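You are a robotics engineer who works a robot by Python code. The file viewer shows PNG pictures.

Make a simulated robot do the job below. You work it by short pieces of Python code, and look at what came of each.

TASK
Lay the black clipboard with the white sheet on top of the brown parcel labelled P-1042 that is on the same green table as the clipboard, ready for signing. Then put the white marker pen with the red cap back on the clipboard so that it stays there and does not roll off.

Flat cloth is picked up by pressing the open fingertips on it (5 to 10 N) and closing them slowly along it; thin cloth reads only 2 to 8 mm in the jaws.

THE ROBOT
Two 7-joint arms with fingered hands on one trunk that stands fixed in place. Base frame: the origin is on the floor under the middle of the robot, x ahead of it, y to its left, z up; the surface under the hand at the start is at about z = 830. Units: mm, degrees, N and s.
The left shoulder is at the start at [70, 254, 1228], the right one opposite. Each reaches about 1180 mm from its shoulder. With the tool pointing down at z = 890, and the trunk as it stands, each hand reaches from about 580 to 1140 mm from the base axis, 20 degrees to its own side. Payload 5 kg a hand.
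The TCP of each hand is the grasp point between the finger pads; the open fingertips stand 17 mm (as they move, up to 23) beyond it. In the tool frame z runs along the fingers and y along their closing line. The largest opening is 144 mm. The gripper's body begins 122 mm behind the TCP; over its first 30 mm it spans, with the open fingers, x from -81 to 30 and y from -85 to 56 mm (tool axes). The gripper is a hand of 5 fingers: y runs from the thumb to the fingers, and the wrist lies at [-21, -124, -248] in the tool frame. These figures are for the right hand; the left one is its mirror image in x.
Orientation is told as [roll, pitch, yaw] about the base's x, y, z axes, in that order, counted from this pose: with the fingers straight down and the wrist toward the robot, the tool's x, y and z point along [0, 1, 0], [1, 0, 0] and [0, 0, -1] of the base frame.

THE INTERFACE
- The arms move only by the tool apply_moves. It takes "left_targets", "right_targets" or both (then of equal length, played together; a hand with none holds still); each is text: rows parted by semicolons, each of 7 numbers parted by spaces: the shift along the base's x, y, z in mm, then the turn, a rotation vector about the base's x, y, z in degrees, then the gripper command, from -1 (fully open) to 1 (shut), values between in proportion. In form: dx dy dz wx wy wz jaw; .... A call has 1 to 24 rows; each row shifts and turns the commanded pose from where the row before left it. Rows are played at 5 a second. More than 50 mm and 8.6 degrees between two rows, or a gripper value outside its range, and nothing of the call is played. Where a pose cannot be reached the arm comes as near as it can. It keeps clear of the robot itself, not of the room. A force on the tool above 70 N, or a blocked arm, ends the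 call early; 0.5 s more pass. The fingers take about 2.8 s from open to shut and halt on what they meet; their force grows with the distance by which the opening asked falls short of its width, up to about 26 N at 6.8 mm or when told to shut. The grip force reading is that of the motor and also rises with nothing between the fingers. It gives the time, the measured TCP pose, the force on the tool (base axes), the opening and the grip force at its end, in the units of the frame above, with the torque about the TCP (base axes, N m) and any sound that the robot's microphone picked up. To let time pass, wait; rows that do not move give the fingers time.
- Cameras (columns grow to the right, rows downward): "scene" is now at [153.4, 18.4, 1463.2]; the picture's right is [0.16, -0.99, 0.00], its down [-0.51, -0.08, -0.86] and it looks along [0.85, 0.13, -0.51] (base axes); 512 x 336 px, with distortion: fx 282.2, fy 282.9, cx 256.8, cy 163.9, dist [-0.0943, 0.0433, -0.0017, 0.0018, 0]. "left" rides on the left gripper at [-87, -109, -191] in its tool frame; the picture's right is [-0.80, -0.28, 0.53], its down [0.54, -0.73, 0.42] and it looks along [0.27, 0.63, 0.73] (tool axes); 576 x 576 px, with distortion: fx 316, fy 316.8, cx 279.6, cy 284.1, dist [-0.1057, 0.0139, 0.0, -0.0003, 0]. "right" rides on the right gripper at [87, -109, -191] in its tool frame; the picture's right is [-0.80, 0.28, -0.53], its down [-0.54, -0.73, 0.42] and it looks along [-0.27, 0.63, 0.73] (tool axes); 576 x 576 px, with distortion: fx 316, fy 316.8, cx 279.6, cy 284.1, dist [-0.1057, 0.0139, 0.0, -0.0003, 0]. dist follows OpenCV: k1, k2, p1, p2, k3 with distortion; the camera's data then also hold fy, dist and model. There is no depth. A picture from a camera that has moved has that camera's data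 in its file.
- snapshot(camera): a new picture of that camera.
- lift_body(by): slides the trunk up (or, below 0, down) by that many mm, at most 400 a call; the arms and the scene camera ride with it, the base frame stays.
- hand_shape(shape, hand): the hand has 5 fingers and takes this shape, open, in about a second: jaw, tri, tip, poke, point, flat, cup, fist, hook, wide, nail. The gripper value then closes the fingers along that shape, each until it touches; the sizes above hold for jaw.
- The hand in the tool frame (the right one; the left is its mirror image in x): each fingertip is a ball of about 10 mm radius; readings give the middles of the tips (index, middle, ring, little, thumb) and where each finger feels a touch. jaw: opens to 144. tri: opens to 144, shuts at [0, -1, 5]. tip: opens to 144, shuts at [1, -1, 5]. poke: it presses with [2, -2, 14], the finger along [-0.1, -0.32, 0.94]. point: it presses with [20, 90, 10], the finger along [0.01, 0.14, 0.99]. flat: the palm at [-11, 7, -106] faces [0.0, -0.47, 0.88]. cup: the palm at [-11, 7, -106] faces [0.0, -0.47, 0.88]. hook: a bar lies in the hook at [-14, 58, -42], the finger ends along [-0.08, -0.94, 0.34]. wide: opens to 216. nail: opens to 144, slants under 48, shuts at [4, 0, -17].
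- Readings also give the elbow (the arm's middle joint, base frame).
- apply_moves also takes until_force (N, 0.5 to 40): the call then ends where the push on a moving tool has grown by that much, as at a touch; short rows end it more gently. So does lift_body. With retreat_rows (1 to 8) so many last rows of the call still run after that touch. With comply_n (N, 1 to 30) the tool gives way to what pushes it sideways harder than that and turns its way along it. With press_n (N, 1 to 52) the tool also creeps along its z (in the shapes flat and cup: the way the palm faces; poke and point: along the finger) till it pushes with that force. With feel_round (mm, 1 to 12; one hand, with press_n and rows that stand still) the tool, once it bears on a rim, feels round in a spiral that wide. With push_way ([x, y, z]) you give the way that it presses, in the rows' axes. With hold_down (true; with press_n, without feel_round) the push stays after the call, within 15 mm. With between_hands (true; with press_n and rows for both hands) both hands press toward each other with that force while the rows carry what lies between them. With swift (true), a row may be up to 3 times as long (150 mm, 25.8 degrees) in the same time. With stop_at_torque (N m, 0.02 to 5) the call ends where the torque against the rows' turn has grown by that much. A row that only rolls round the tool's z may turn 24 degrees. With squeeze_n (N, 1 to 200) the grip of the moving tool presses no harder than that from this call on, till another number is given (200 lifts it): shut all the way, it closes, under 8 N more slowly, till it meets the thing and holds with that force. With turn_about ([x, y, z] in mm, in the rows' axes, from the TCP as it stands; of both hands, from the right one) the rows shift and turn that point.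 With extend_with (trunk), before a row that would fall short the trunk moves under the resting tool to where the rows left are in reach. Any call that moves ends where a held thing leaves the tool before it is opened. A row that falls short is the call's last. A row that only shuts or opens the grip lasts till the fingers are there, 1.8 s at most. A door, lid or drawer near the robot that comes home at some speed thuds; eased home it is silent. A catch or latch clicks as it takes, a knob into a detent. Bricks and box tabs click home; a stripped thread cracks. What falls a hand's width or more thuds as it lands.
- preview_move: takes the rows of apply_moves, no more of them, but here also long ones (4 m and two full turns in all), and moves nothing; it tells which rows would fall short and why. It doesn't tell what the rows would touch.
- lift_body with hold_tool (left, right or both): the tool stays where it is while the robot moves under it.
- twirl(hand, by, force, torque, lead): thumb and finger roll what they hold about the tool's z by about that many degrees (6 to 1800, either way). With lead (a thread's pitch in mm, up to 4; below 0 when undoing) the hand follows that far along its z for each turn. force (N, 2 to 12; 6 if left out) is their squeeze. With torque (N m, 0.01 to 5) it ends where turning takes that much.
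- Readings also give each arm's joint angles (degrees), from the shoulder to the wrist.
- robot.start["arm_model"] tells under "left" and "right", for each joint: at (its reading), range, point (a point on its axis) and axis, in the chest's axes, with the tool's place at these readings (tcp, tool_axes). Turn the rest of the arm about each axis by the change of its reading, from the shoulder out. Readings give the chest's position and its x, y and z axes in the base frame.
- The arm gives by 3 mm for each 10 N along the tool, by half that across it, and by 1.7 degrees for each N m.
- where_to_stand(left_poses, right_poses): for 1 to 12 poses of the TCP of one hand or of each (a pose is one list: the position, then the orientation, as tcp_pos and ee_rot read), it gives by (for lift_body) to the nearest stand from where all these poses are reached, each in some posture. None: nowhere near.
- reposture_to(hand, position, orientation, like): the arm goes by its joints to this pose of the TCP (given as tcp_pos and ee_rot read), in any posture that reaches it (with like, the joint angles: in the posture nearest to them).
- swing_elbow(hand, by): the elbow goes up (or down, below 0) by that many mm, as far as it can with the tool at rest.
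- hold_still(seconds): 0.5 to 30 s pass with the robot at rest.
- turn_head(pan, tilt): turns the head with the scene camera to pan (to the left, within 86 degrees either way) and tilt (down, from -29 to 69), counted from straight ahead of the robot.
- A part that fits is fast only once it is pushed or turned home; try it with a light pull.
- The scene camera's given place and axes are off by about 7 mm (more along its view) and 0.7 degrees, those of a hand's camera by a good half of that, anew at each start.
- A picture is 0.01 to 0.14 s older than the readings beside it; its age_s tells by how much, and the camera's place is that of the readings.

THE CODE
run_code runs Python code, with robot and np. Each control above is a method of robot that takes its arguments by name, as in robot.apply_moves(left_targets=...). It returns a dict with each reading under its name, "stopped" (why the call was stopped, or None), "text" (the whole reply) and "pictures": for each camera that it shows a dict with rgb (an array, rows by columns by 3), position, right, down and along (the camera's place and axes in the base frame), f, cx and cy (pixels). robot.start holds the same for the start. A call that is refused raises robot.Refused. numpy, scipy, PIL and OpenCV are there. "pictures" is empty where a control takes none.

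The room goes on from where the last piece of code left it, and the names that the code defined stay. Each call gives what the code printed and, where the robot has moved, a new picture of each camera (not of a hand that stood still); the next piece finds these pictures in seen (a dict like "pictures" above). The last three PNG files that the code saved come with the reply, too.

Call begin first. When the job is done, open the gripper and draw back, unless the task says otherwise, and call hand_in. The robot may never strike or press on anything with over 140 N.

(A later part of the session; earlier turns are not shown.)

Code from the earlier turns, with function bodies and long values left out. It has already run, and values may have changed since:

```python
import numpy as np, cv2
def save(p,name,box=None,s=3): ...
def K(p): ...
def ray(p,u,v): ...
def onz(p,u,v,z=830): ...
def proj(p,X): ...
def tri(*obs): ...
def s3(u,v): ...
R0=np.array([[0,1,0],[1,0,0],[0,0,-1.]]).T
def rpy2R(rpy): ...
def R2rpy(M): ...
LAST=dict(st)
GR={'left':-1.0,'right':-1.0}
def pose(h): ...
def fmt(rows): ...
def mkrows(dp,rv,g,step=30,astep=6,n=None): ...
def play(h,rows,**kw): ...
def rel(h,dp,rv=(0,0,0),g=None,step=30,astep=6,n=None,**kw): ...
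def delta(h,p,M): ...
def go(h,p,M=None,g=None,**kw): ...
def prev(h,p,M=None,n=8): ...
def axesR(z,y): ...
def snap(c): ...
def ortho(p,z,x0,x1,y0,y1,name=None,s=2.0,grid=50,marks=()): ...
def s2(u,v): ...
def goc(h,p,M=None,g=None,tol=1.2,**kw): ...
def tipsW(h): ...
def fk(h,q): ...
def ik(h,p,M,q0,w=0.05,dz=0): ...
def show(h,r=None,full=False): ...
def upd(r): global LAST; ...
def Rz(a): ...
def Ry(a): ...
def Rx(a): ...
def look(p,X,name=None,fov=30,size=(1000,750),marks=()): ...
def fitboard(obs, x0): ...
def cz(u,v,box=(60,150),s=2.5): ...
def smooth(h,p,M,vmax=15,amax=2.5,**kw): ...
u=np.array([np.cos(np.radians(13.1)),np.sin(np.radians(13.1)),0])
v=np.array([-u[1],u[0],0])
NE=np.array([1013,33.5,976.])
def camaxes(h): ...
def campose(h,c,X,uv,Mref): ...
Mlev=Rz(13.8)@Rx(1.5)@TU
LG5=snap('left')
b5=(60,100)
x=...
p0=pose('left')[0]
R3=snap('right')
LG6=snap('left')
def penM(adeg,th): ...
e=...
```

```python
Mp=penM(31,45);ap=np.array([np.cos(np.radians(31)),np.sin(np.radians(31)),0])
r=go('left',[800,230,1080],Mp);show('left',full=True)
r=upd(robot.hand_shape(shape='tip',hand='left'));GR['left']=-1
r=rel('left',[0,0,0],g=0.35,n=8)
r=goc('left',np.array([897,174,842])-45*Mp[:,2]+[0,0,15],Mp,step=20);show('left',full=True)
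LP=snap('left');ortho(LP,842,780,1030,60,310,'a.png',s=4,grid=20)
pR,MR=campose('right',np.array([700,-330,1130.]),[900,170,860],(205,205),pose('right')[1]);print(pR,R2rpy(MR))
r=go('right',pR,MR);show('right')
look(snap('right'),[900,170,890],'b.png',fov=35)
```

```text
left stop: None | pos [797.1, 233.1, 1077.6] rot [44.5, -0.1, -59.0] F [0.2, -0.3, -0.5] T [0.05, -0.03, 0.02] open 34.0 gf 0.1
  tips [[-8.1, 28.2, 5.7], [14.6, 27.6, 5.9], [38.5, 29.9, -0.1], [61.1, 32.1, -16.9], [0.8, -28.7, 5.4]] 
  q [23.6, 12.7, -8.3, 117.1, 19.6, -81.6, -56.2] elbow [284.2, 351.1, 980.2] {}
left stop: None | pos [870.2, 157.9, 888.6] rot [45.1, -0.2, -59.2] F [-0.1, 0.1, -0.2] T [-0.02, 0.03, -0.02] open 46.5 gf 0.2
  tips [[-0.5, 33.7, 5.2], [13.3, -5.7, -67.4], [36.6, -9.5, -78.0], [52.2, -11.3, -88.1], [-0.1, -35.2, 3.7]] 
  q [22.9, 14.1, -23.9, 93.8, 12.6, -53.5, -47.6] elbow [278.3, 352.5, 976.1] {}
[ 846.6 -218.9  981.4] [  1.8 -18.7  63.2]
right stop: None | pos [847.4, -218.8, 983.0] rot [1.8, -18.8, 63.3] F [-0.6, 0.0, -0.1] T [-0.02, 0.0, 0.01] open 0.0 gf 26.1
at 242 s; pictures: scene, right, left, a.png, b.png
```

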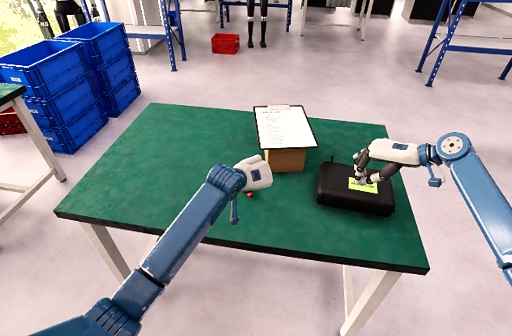

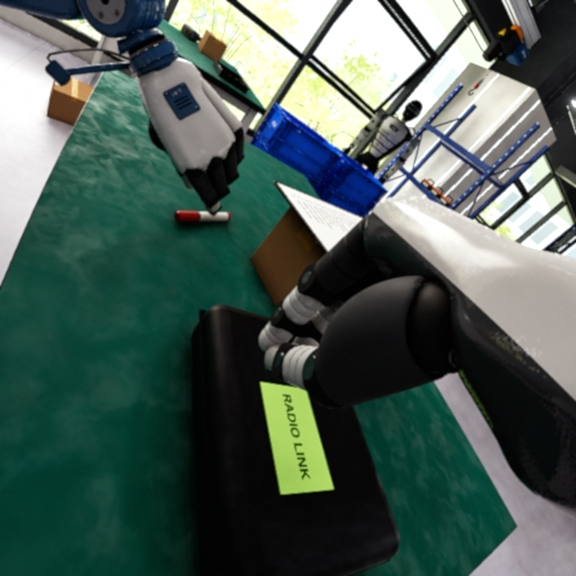

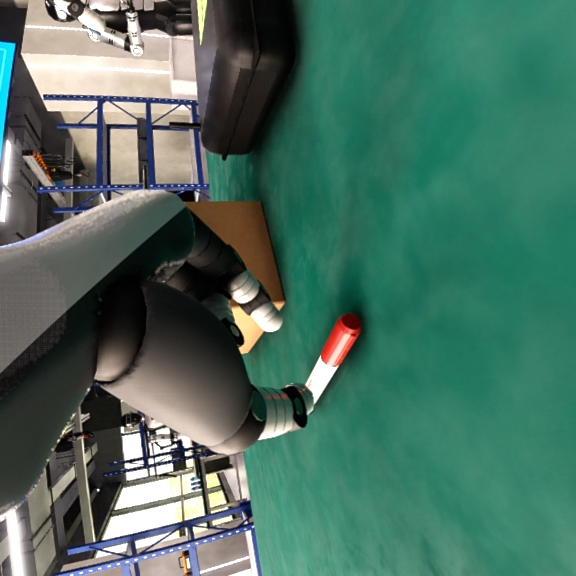

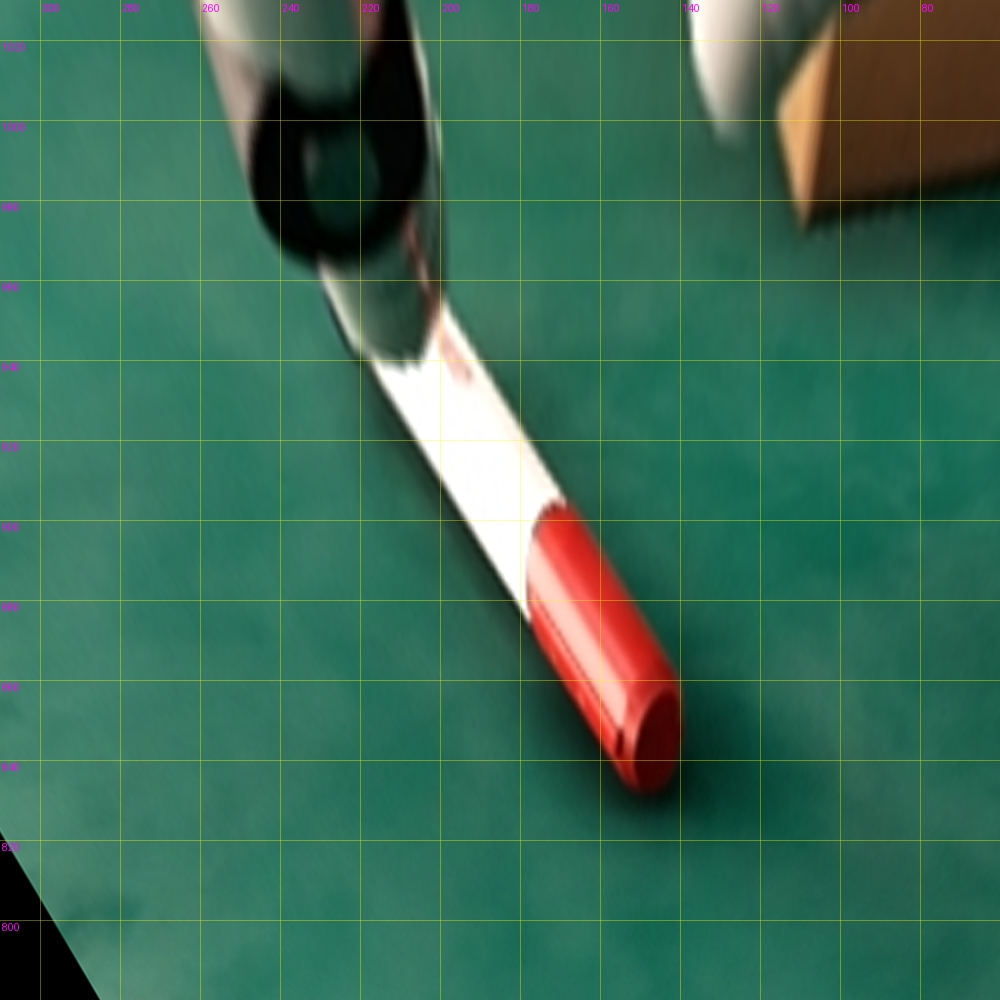

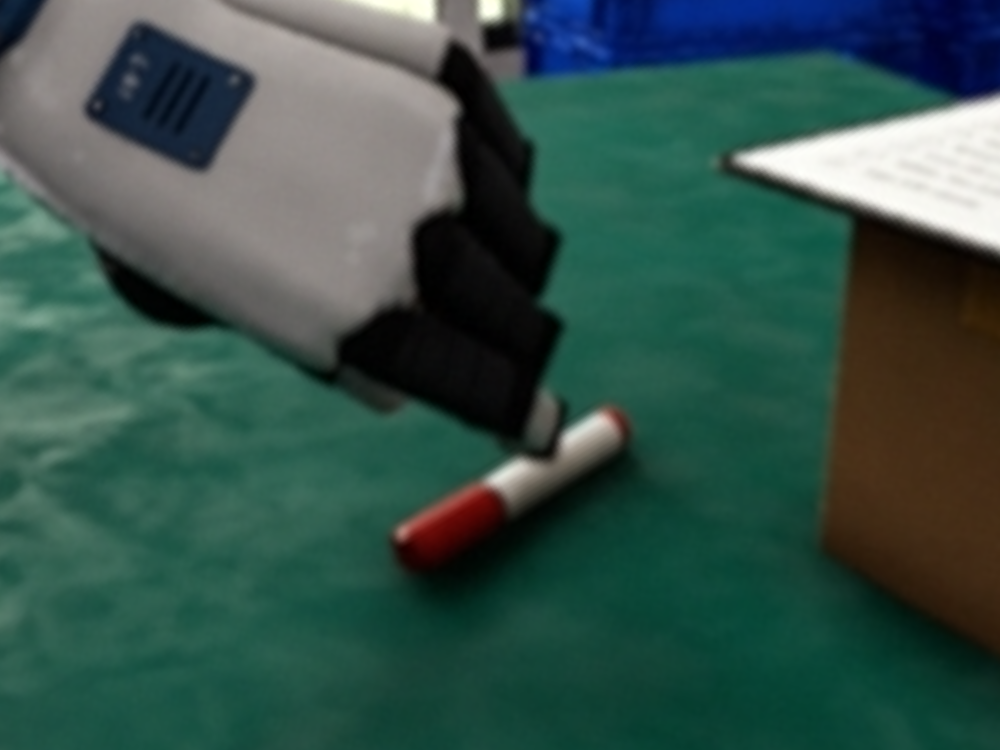

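```python
pc=np.array([903,179,842.]);pt=pc-4.5*Mp[:,2]
r=goc('left',pt+[0,0,16],Mp,step=6,until_force=3);show('left')
r=rel('left',[0,0,-22],step=1.5,until_force=2);show('left',full=True);print(tipsW('left'))
LP2=snap('left');save(LP2,'a.png',(200,240,400,440),5)
look(snap('right'),[900,170,890],'b.png',fov=35)
```

```text
left stop: None | pos [899.7, 177.3, 860.3] rot [45.4, 0.1, -59.3] F [-0.8, -0.5, 0.2] T [0.0, 0.01, 0.0] open 46.5 gf 0.1
left stop: stopped in row 12 (left hand): the force on the tool changed by as much as was asked; the commanded pose now lies on the row's line, as far along as the tool got | pos [897.3, 178.1, 845.0] rot [45.4, 0.1, -59.3] F [0.2, 0.3, 1.0] T [0.01, -0.01, 0.0] open 46.5 gf 0.0
  tips [[-0.5, 33.7, 5.2], [13.3, -5.7, -67.4], [36.6, -9.5, -78.0], [52.2, -11.3, -88.1], [0.5, -34.8, 3.6]] 
  q [24.7, 14.6, -24.6, 85.1, 14.9, -46.5, -49.8] elbow [288.7, 357.3, 983.5] {'left_touch': [None, None, None, None, [-5.1, -40.2, 18.6]]}
[[917.4 150.8 840.9]
 [861.2 163.2 901.8]
 [866.9 170.9 925.8]
 [869.2 174.4 944. ]
 [882.  209.5 842.9]]
at 248 s; pictures: scene, left, a.png, b.png
```

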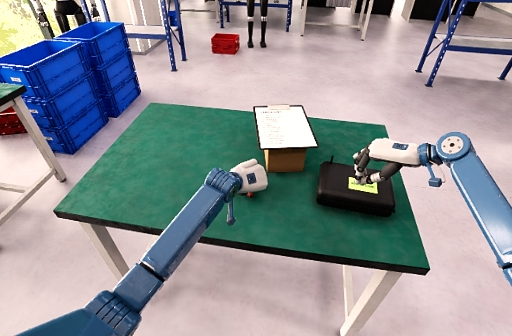

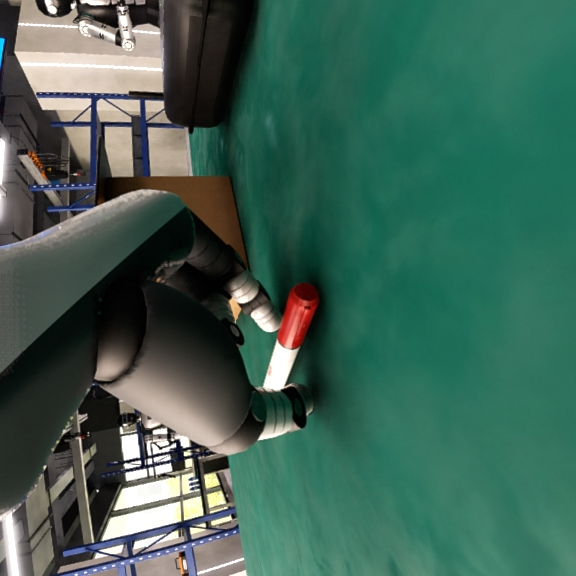

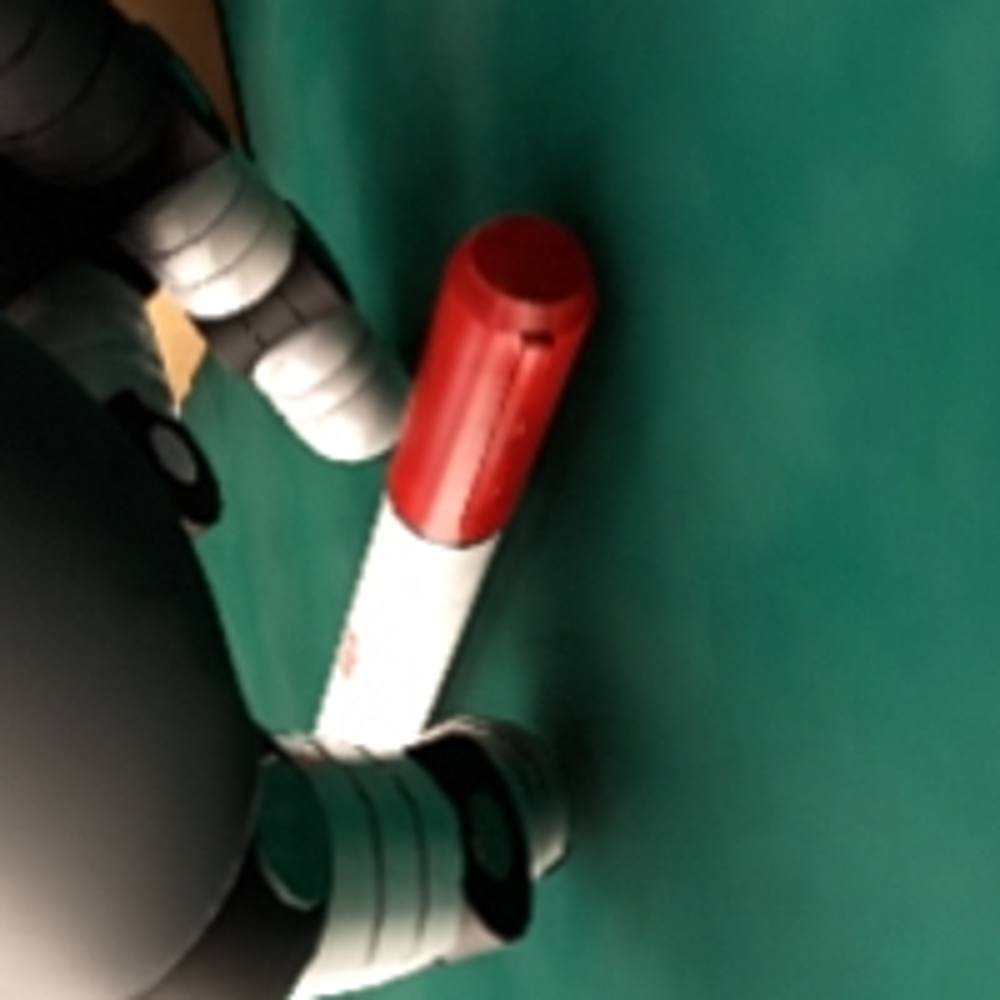

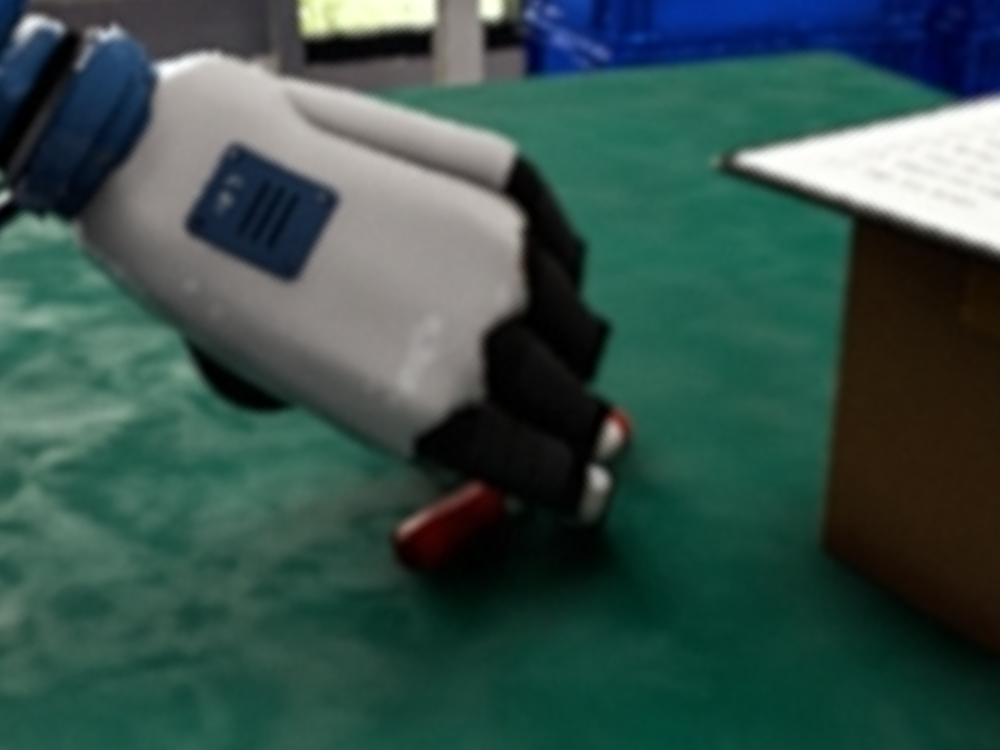

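```python
r=rel('left',[2.3,-1.2,0.8],n=2);show('left')
r=play('left',[[0,0,0,0,0,0,g] for g in [0.45,0.55,0.62,0.7,0.8,1,1,1,1,1]],squeeze_n=6);show('left',full=True);print(tipsW('left'))
PEN0=pose('left')
LP3=snap('left');save(LP3,'a.png',(200,240,400,440),5)
r=rel('left',[-3,-2,20],step=3);r=rel('left',[0,0,0],n=4);show('left',full=True)
LP4=snap('left');save(LP4,'b.png',(200,240,400,440),5)
look(snap('right'),[900,170,890],'c.png',fov=35)
```

```text
left stop: None | pos [902.5, 178.1, 847.5] rot [45.4, 0.1, -59.3] F [0.8, -0.8, 0.2] T [0.02, -0.01, 0.0] open 46.4 gf 0.1
left stop: None | pos [902.2, 178.1, 847.7] rot [45.4, 0.1, -59.3] F [0.2, -0.8, 2.0] T [0.02, 0.0, 0.01] open 14.5 gf 6.1
  tips [[-2.4, 14.8, 5.5], [11.7, -3.9, -82.5], [36.3, -8.4, -91.5], [52.1, -8.8, -98.7], [0.5, -18.1, 4.0]] 
  q [25.1, 14.5, -24.7, 84.7, 15.0, -46.4, -49.9] elbow [290.8, 355.0, 986.5] {'left_mean force': [0.06, -0.04, 0.03], 'left_touch': [[-3.7, 7.0, 5.9], None, None, None, [-1.9, -9.0, 6.6]]}
[[911.7 166.5 842.1]
 [856.8 155.6 914. ]
 [863.9 164.9 937.8]
 [868.8 168.3 954.1]
 [895.7 195.3 845.3]]
left stop: None | pos [899.0, 175.2, 865.7] rot [45.4, 0.1, -59.3] F [-0.3, 0.9, -0.1] T [-0.01, 0.0, 0.03] open 15.7 gf 5.9
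  tips [[-2.4, 14.8, 5.5], [11.8, -3.2, -83.7], [35.9, -6.1, -92.4], [53.2, -7.5, -100.8], [0.5, -18.1, 4.0]] 
  q [25.4, 14.7, -24.6, 87.0, 14.9, -48.9, -49.2] elbow [295.1, 359.0, 983.7] {'left_mean force': [0.01, -0.19, -0.19], 'left_touch': [[-2.8, 7.1, 7.2], None, None, None, [-2.0, -8.2, 5.7]]}
at 257 s; pictures: scene, left, a.png, b.png, c.png
```

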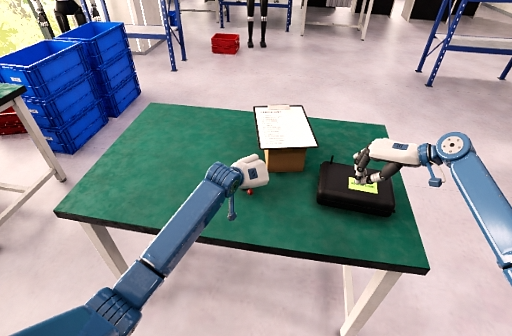

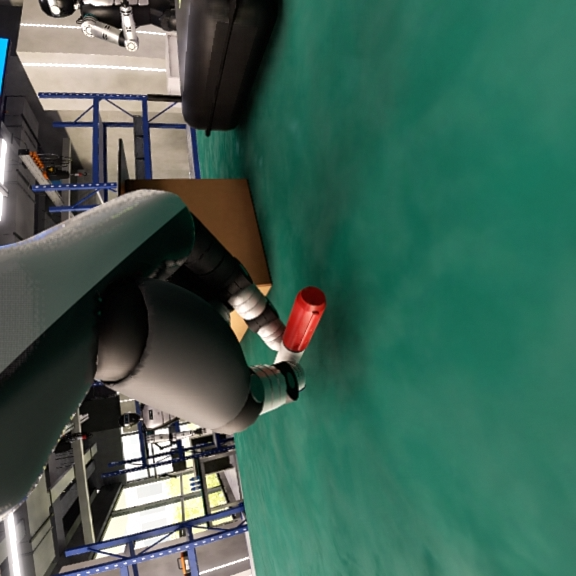

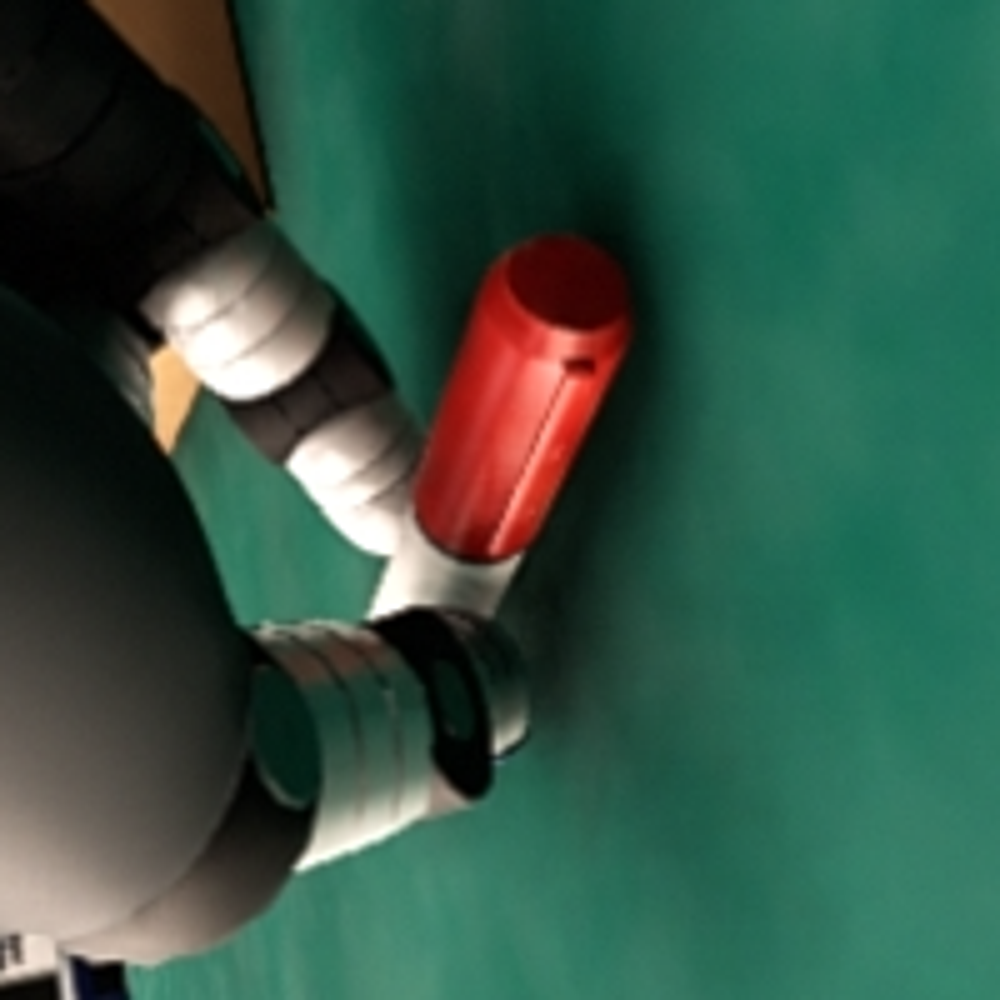

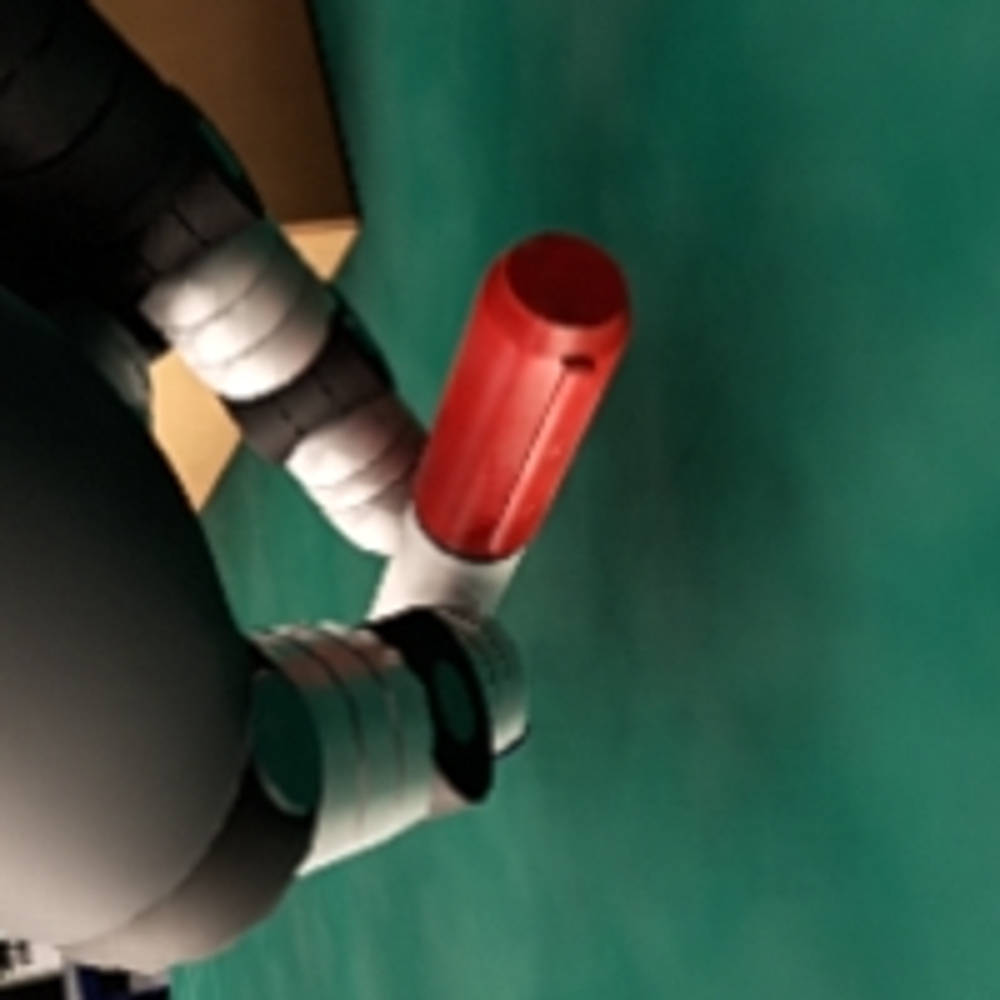

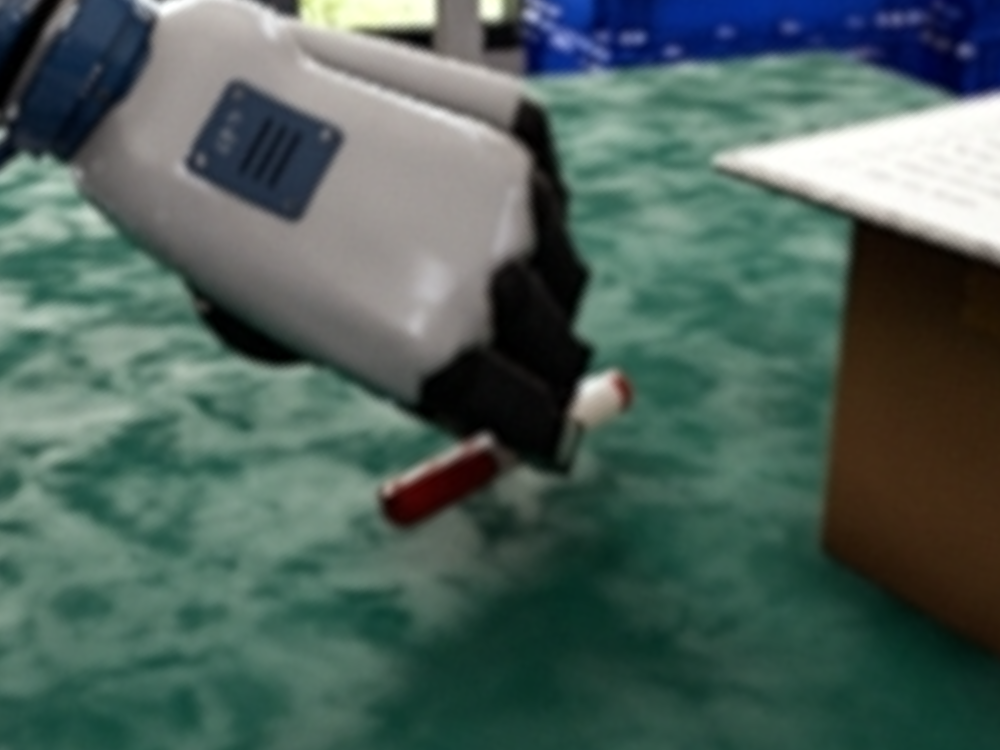

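```python
Mq=Rz(-8)@PEN0[1]
r=smooth('left',[865,190,1050],PEN0[1],vmax=18);show('left')
pR,MR=campose('right',np.array([830,-400,1150.]),[1110,55,990],(190,190),Rz(50)@Ry(-30)@R0);print(pR,R2rpy(MR))
r=go('right',pR,MR,step=20);show('right')
Pq=np.r_[(NE+100*u)[:2],1030];print(Pq)
prev('left',Pq-[0,0,36],Mq,n=8)
r=smooth('left',Pq,Mq,vmax=18);r=rel('left',[0,0,0],n=3);show('left',full=True)
LP5=snap('left');save(LP5,'a.png',(150,150,500,500),3)
look(snap('right'),[1110,55,1000],'b.png',fov=35)
```

```text
left stop: None | pos [865.1, 189.4, 1051.6] rot [45.4, 0.1, -59.4] F [0.0, -0.2, -0.5] T [-0.01, -0.03, -0.01] open 14.9 gf 5.2
[1013.4 -308.  1032.3] [  0.2 -28.   51.5]
right stop: None | pos [1014.2, -305.7, 1033.2] rot [0.4, -28.3, 51.7] F [0.1, 0.1, 0.0] T [-0.05, 0.05, -0.01] open 0.0 gf 25.9
[1110.4   56.2 1030. ]
every row is in reach
left fingertips at the last pose, as now bent (base frame): [[1119.0, 43.0, 990.0], [1063.0, 39.0, 1061.0], [1071.0, 45.0, 1085.0], [1076.0, 50.0, 1102.0], [1105.0, 73.0, 992.0]]
left stop: None | pos [1109.5, 55.6, 1028.8] rot [45.2, 0.1, -66.9] F [0.0, -0.1, 0.5] T [0.02, 0.01, 0.01] open 15.9 gf 6.2
  tips [[-0.5, 15.0, 5.4], [11.8, -3.2, -83.7], [35.9, -6.1, -92.4], [53.2, -7.5, -100.8], [0.8, -16.7, 3.7]] 
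  q [61.6, 2.3, -34.2, 44.5, 33.4, -43.2, -62.1] elbow [495.0, 249.4, 1187.1] {'left_mean force': [0.03, 0.17, -0.35], 'left_touch': [[-3.3, 6.4, 7.1], None, None, None, [-1.9, -8.6, 4.9]]}
at 269 s; pictures: scene, right, left, a.png, b.png
```

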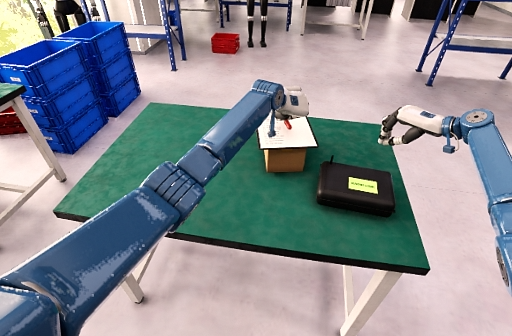

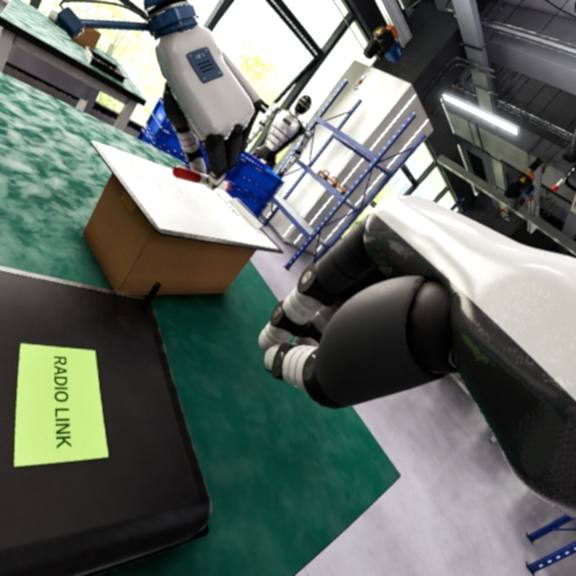

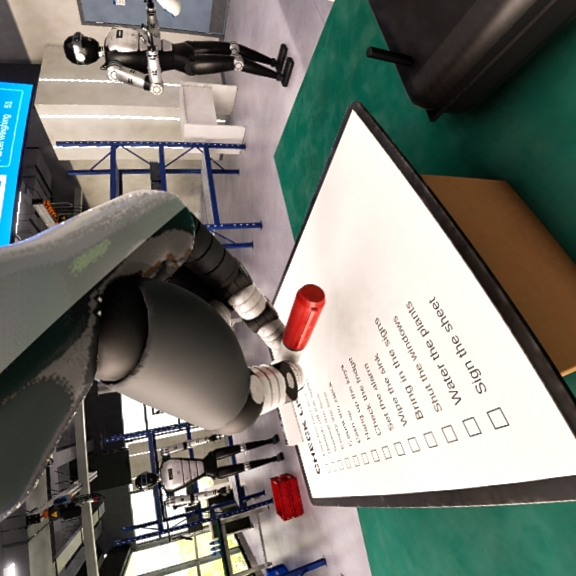

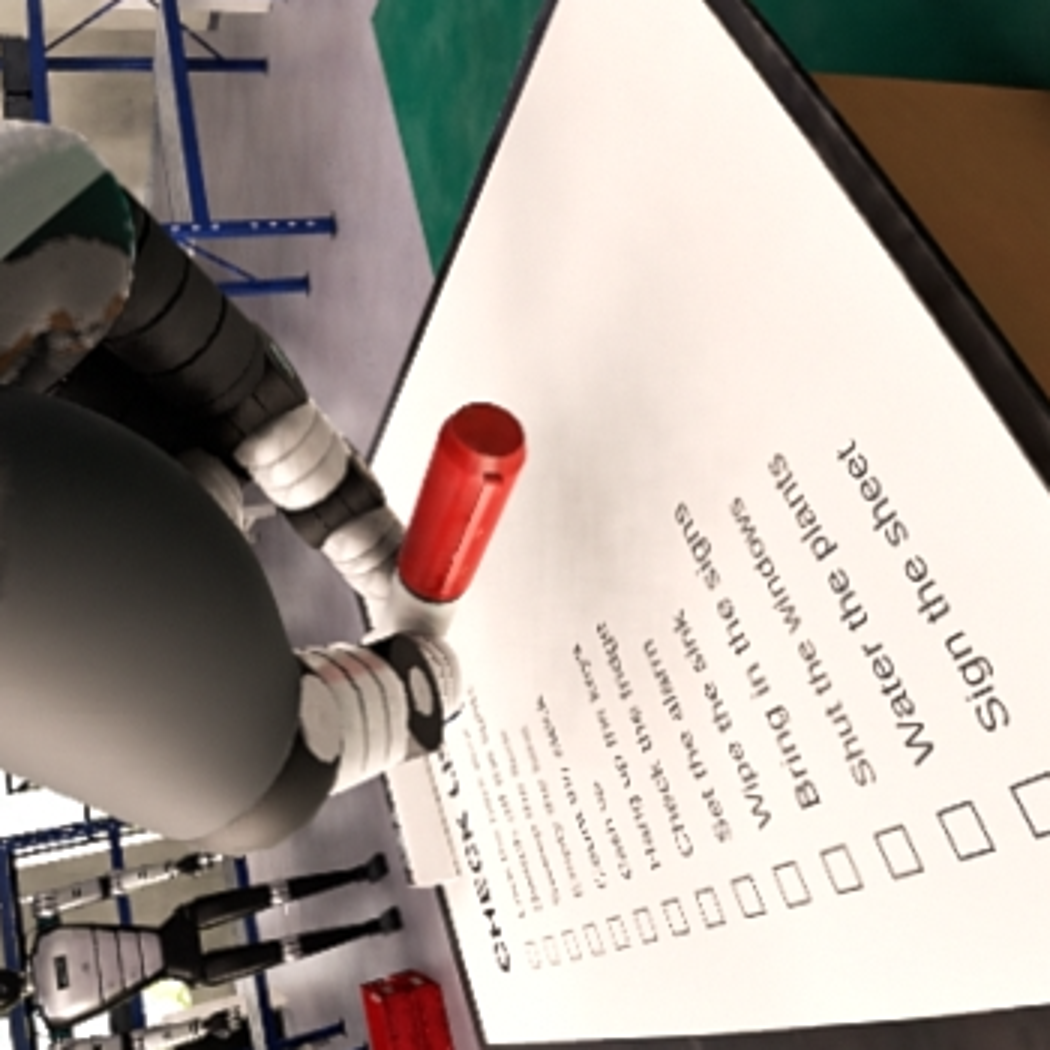

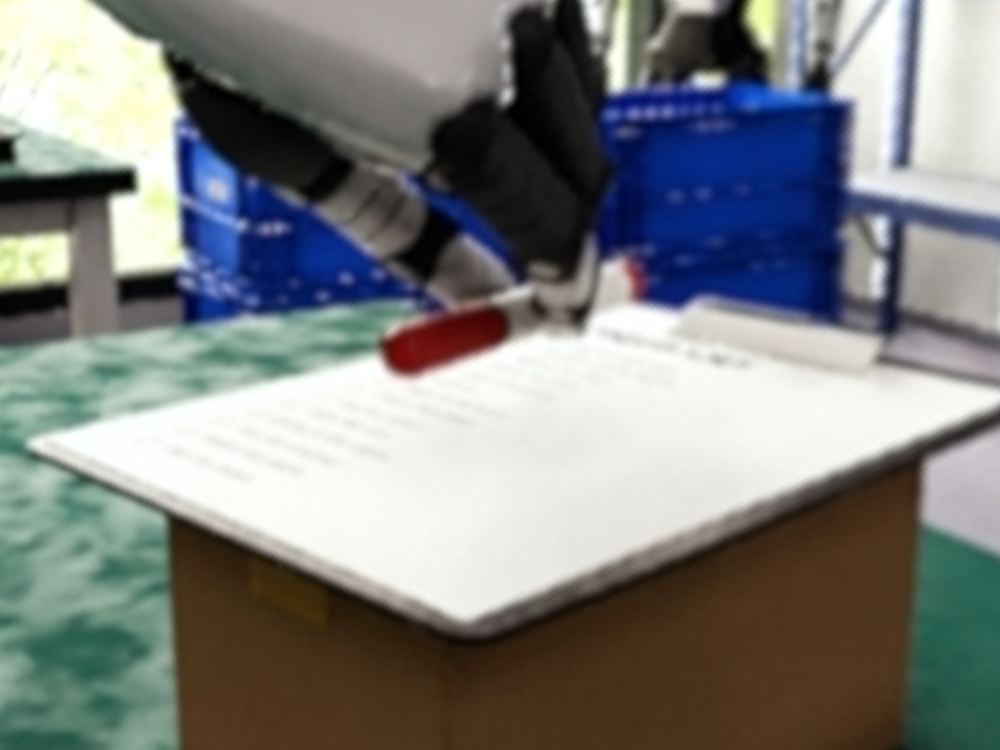

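```python
r=rel('left',[0,0,-22],step=3,until_force=2);show('left')
r=rel('left',[0,0,-16],step=0.8,until_force=1.5);show('left',full=True)
r=rel('left',[0,0,0],n=5);show('left',full=True);print(tipsW('left'))
LP5=snap('left');save(LP5,'a.png',(200,240,400,440),5)
look(snap('right'),[1110,55,1000],'b.png',fov=30)
```

```text
left stop: None | pos [1109.1, 55.8, 1007.2] rot [45.2, 0.1, -66.9] F [-0.8, 0.3, -0.2] T [0.0, -0.03, -0.01] open 15.9 gf 6.8
left stop: stopped in row 17 (left hand): the force on the tool changed by as much as was asked; the commanded pose now lies on the row's line, as far along as the tool got | pos [1110.8, 55.2, 996.2] rot [45.2, 0.1, -66.9] F [-0.4, 0.1, 0.9] T [0.01, 0.01, 0.0] open 15.2 gf 6.1
  tips [[-2.6, 13.9, 5.0], [11.8, -3.2, -83.7], [35.9, -6.1, -92.4], [53.2, -7.5, -100.8], [0.8, -16.7, 3.7]] 
  q [60.8, 1.4, -34.3, 40.9, 34.2, -39.7, -64.1] elbow [493.8, 244.8, 1183.1] {'left_touch': [[-4.3, 7.9, 7.7], None, None, None, [-2.1, -9.6, 5.2]]}
left stop: None | pos [1110.6, 55.2, 996.5] rot [45.2, 0.1, -66.9] F [0.2, -0.6, 1.4] T [0.0, 0.01, -0.01] open 13.4 gf 5.1
  tips [[-1.8, 15.2, 5.9], [11.8, -3.2, -83.7], [35.9, -6.1, -92.4], [53.2, -7.5, -100.8], [0.2, -16.6, 4.0]] 
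  q [60.8, 1.4, -34.3, 40.9, 34.2, -39.7, -64.1] elbow [493.8, 244.8, 1183.1] {'left_mean force': [0.03, 0.18, 1.26], 'left_touch': [[-3.4, 8.6, 6.9], None, None, None, [-2.2, -8.6, 5.4]]}
[[1119.2   42.4  991. ]
 [1062.4   38.  1063.9]
 [1071.2   44.9 1087.1]
 [1076.4   48.6 1105.3]
 [1106.8   71.6  993.9]]
at 276 s; pictures: scene, left, a.png, b.png
```

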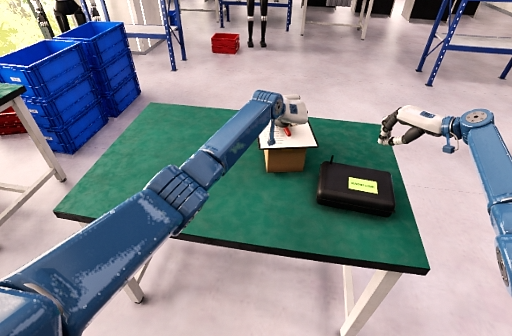

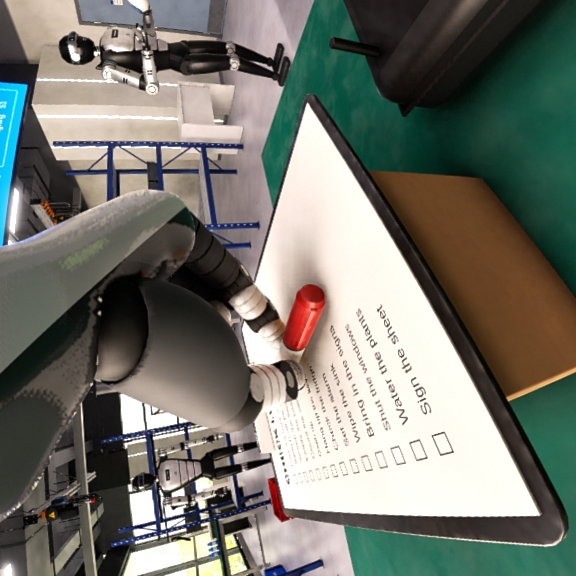

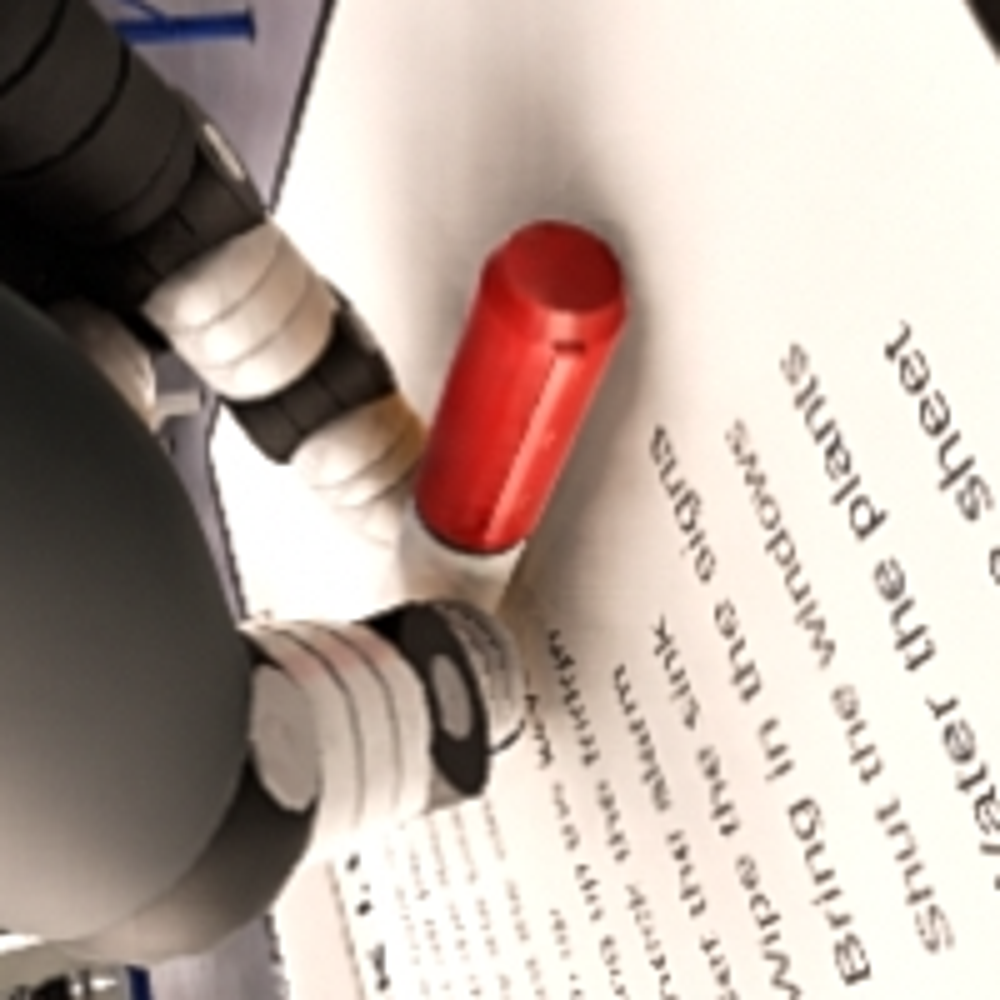

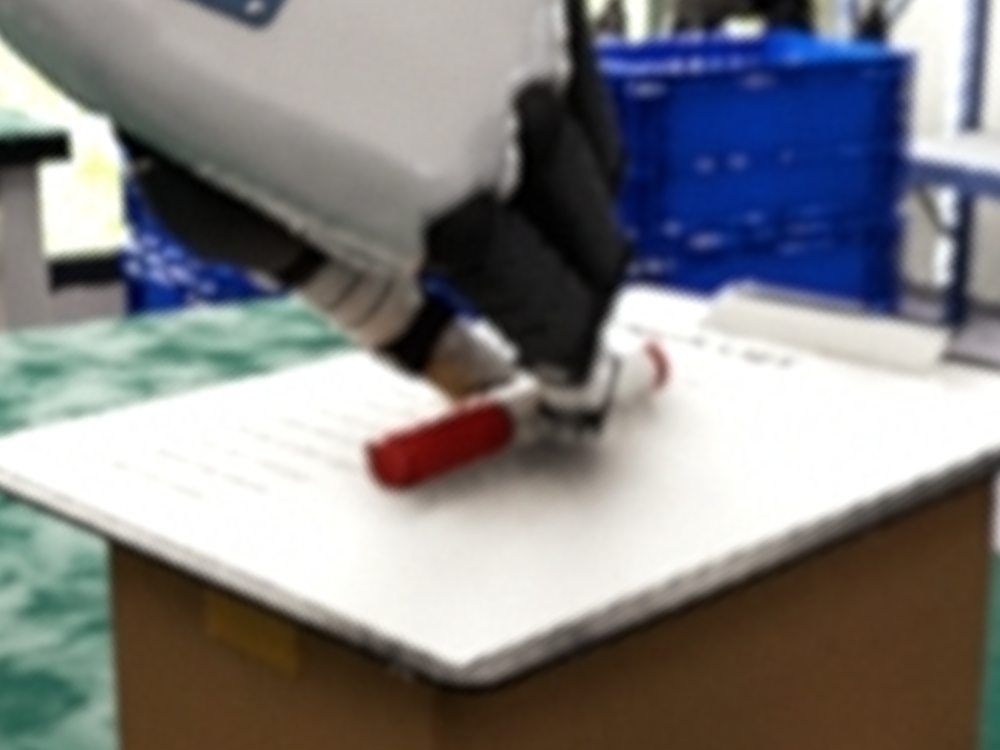

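```python
r=play('left',[[0,0,0,0,0,0,0.70]]*6);show('left',full=True)
r=upd(robot.hold_still(seconds=1.5));A=snap('left')
r=play('left',[[0,0,0,0,0,0,g] for g in [0.62,0.54,0.46,0.4,0.4]]);show('left',full=True)
B=snap('left');r=upd(robot.hold_still(seconds=3));C=snap('left');show('left',full=True)
im=np.hstack([p['rgb'][250:420,230:360] for p in (A,B,C)]);save(im,'a.png',None,3.5)
def redc(p,box):
    a=p['rgb'][box[1]:box[3],box[0]:box[2]].astype(int);m=(a[...,0]>80)&(a[...,0]>2.2*a[...,1])&(a[...,0]>2.2*a[...,2]);yy,xx=np.nonzero(m);return round(xx.mean()+box[0],2),round(yy.mean()+box[1],2),len(xx)
for p in (LP5,A,B,C): print(redc(p,(230,250,360,420)))
```

```text
left stop: None | pos [1110.8, 55.2, 996.1] rot [45.2, 0.1, -66.9] F [-0.2, 0.5, 0.7] T [0.0, 0.02, -0.01] open 22.3 gf 0.1
  tips [[-0.9, 20.6, 5.9], [11.7, -7.7, -69.1], [35.3, -8.3, -80.2], [50.7, -12.6, -89.1], [-0.4, -22.4, 3.7]] 
  q [60.8, 1.4, -34.3, 40.9, 34.2, -39.7, -64.1] elbow [493.8, 244.8, 1183.1] {'left_mean force': [-0.14, -0.01, 0.43]}
left stop: None | pos [1110.8, 55.2, 996.0] rot [45.2, 0.1, -66.9] F [-0.6, -0.2, 0.8] T [-0.01, 0.0, -0.01] open 42.2 gf 0.1
  tips [[-0.4, 30.6, 5.2], [12.5, -5.8, -67.2], [36.0, -9.7, -79.8], [50.8, -11.8, -87.8], [0.2, -33.5, 3.9]] 
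  q [60.8, 1.4, -34.3, 40.9, 34.2, -39.7, -64.1] elbow [493.8, 244.8, 1183.1] {'left_mean force': [0.11, -0.18, 0.1]}
left stop: None | pos [1110.8, 55.2, 996.0] rot [45.2, 0.1, -66.9] F [0.5, -0.5, 0.3] T [0.02, 0.0, -0.01] open 42.2 gf 0.1
  tips [[-0.4, 30.6, 5.2], [12.5, -5.8, -67.2], [36.0, -9.7, -79.8], [50.8, -11.8, -87.8], [0.2, -33.5, 3.9]] 
  q [60.8, 1.4, -34.3, 40.9, 34.2, -39.7, -64.1] elbow [493.8, 244.8, 1183.1] {'left_mean force': [0.09, -0.05, 0.01]}
(np.float64(303.07), np.float64(316.25), 1573)
(np.float64(302.57), np.float64(317.03), 1605)
(np.float64(302.8), np.float64(317.01), 1626)
(np.float64(302.82), np.float64(316.99), 1627)
at 285 s; pictures: scene, left, a.png
```

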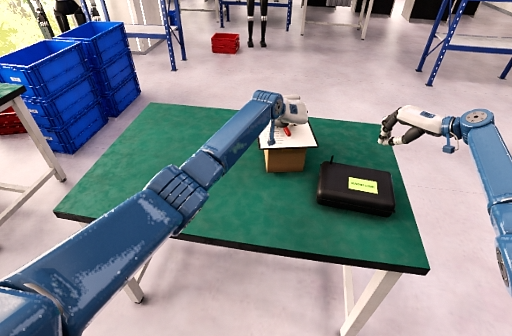

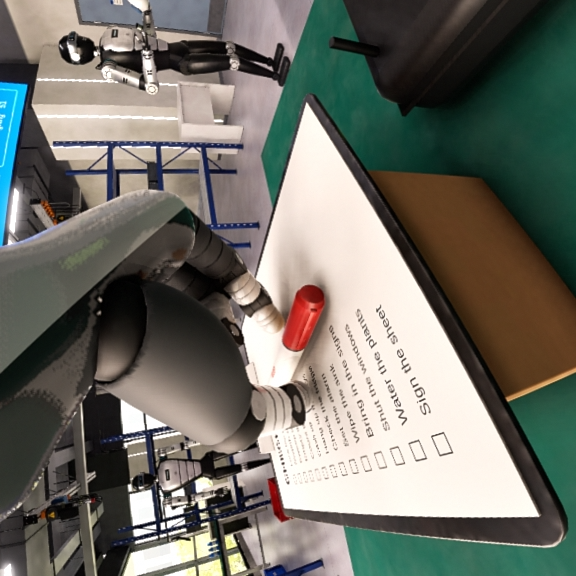

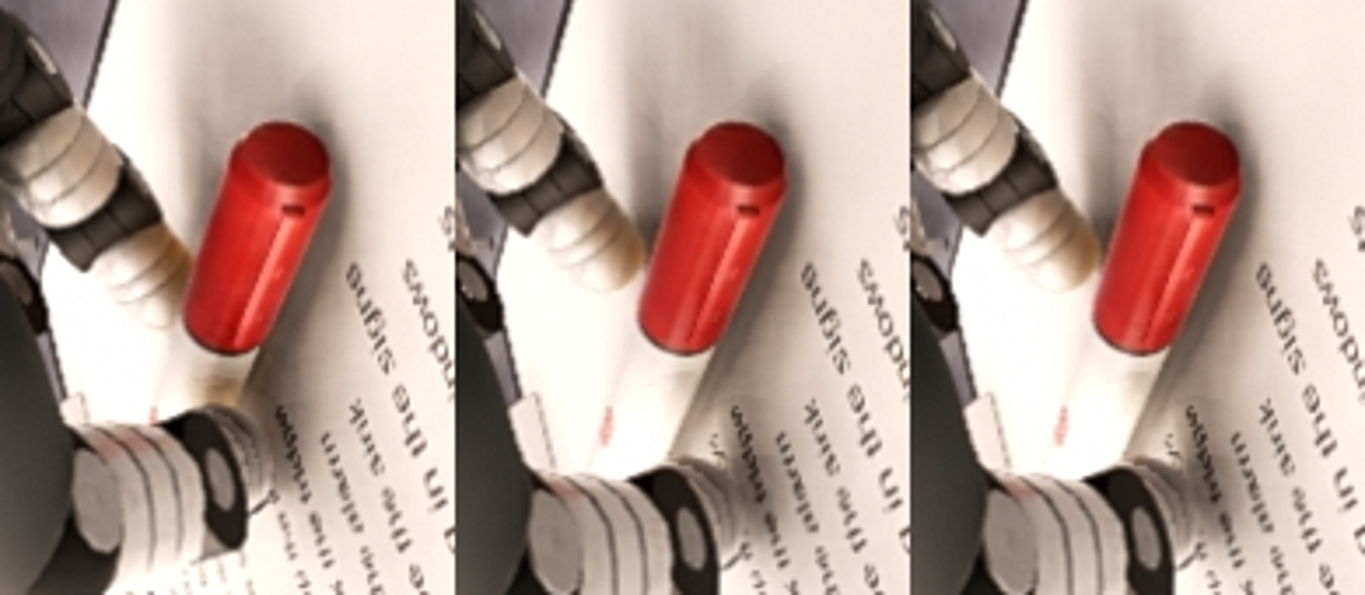

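```python
r=rel('left',[0,0,40],step=5);show('left')
r=go('left',[1040,90,1130],None,g=-1,step=15);show('left')
r=go('left',[990,230,1180],[0,0,-15],step=20,astep=4);show('left')
r=upd(robot.hold_still(seconds=1));A=snap('left');RA=snap('right')
r=upd(robot.hold_still(seconds=20));B=snap('left');RB=snap('right')
c=proj(A,[1110,56,990])[0].astype(int);box=(max(c[0]-70,0),c[1]-70,min(c[0]+70,576),c[1]+70)
print(redc(A,box),redc(B,box))
ortho(B,980,900,1400,-180,320,'a.png',marks=[NE+75*v,NE-75*v,NE+250*u+75*v,NE+250*u-75*v])
look(RB,[1130,60,950],'b.png',fov=50)
```

```text
left stop: None | pos [1110.7, 54.5, 1036.7] rot [45.2, 0.1, -67.0] F [-0.2, -0.2, 1.8] T [0.01, 0.0, 0.02] open 42.2 gf 0.1
left stop: None | pos [1038.1, 90.8, 1129.4] rot [45.2, 0.1, -66.9] F [0.4, -0.3, 0.3] T [-0.03, 0.0, 0.02] open 139.9 gf 0.1
left stop: None | pos [990.2, 230.1, 1180.8] rot [-0.1, 0.0, -15.0] F [0.5, 0.0, 0.2] T [0.05, 0.01, 0.01] open 139.9 gf 0.0
(np.float64(423.51), np.float64(245.36), 459) (np.float64(423.54), np.float64(245.35), 460)
at 315 s; pictures: scene, left, a.png, b.png
```

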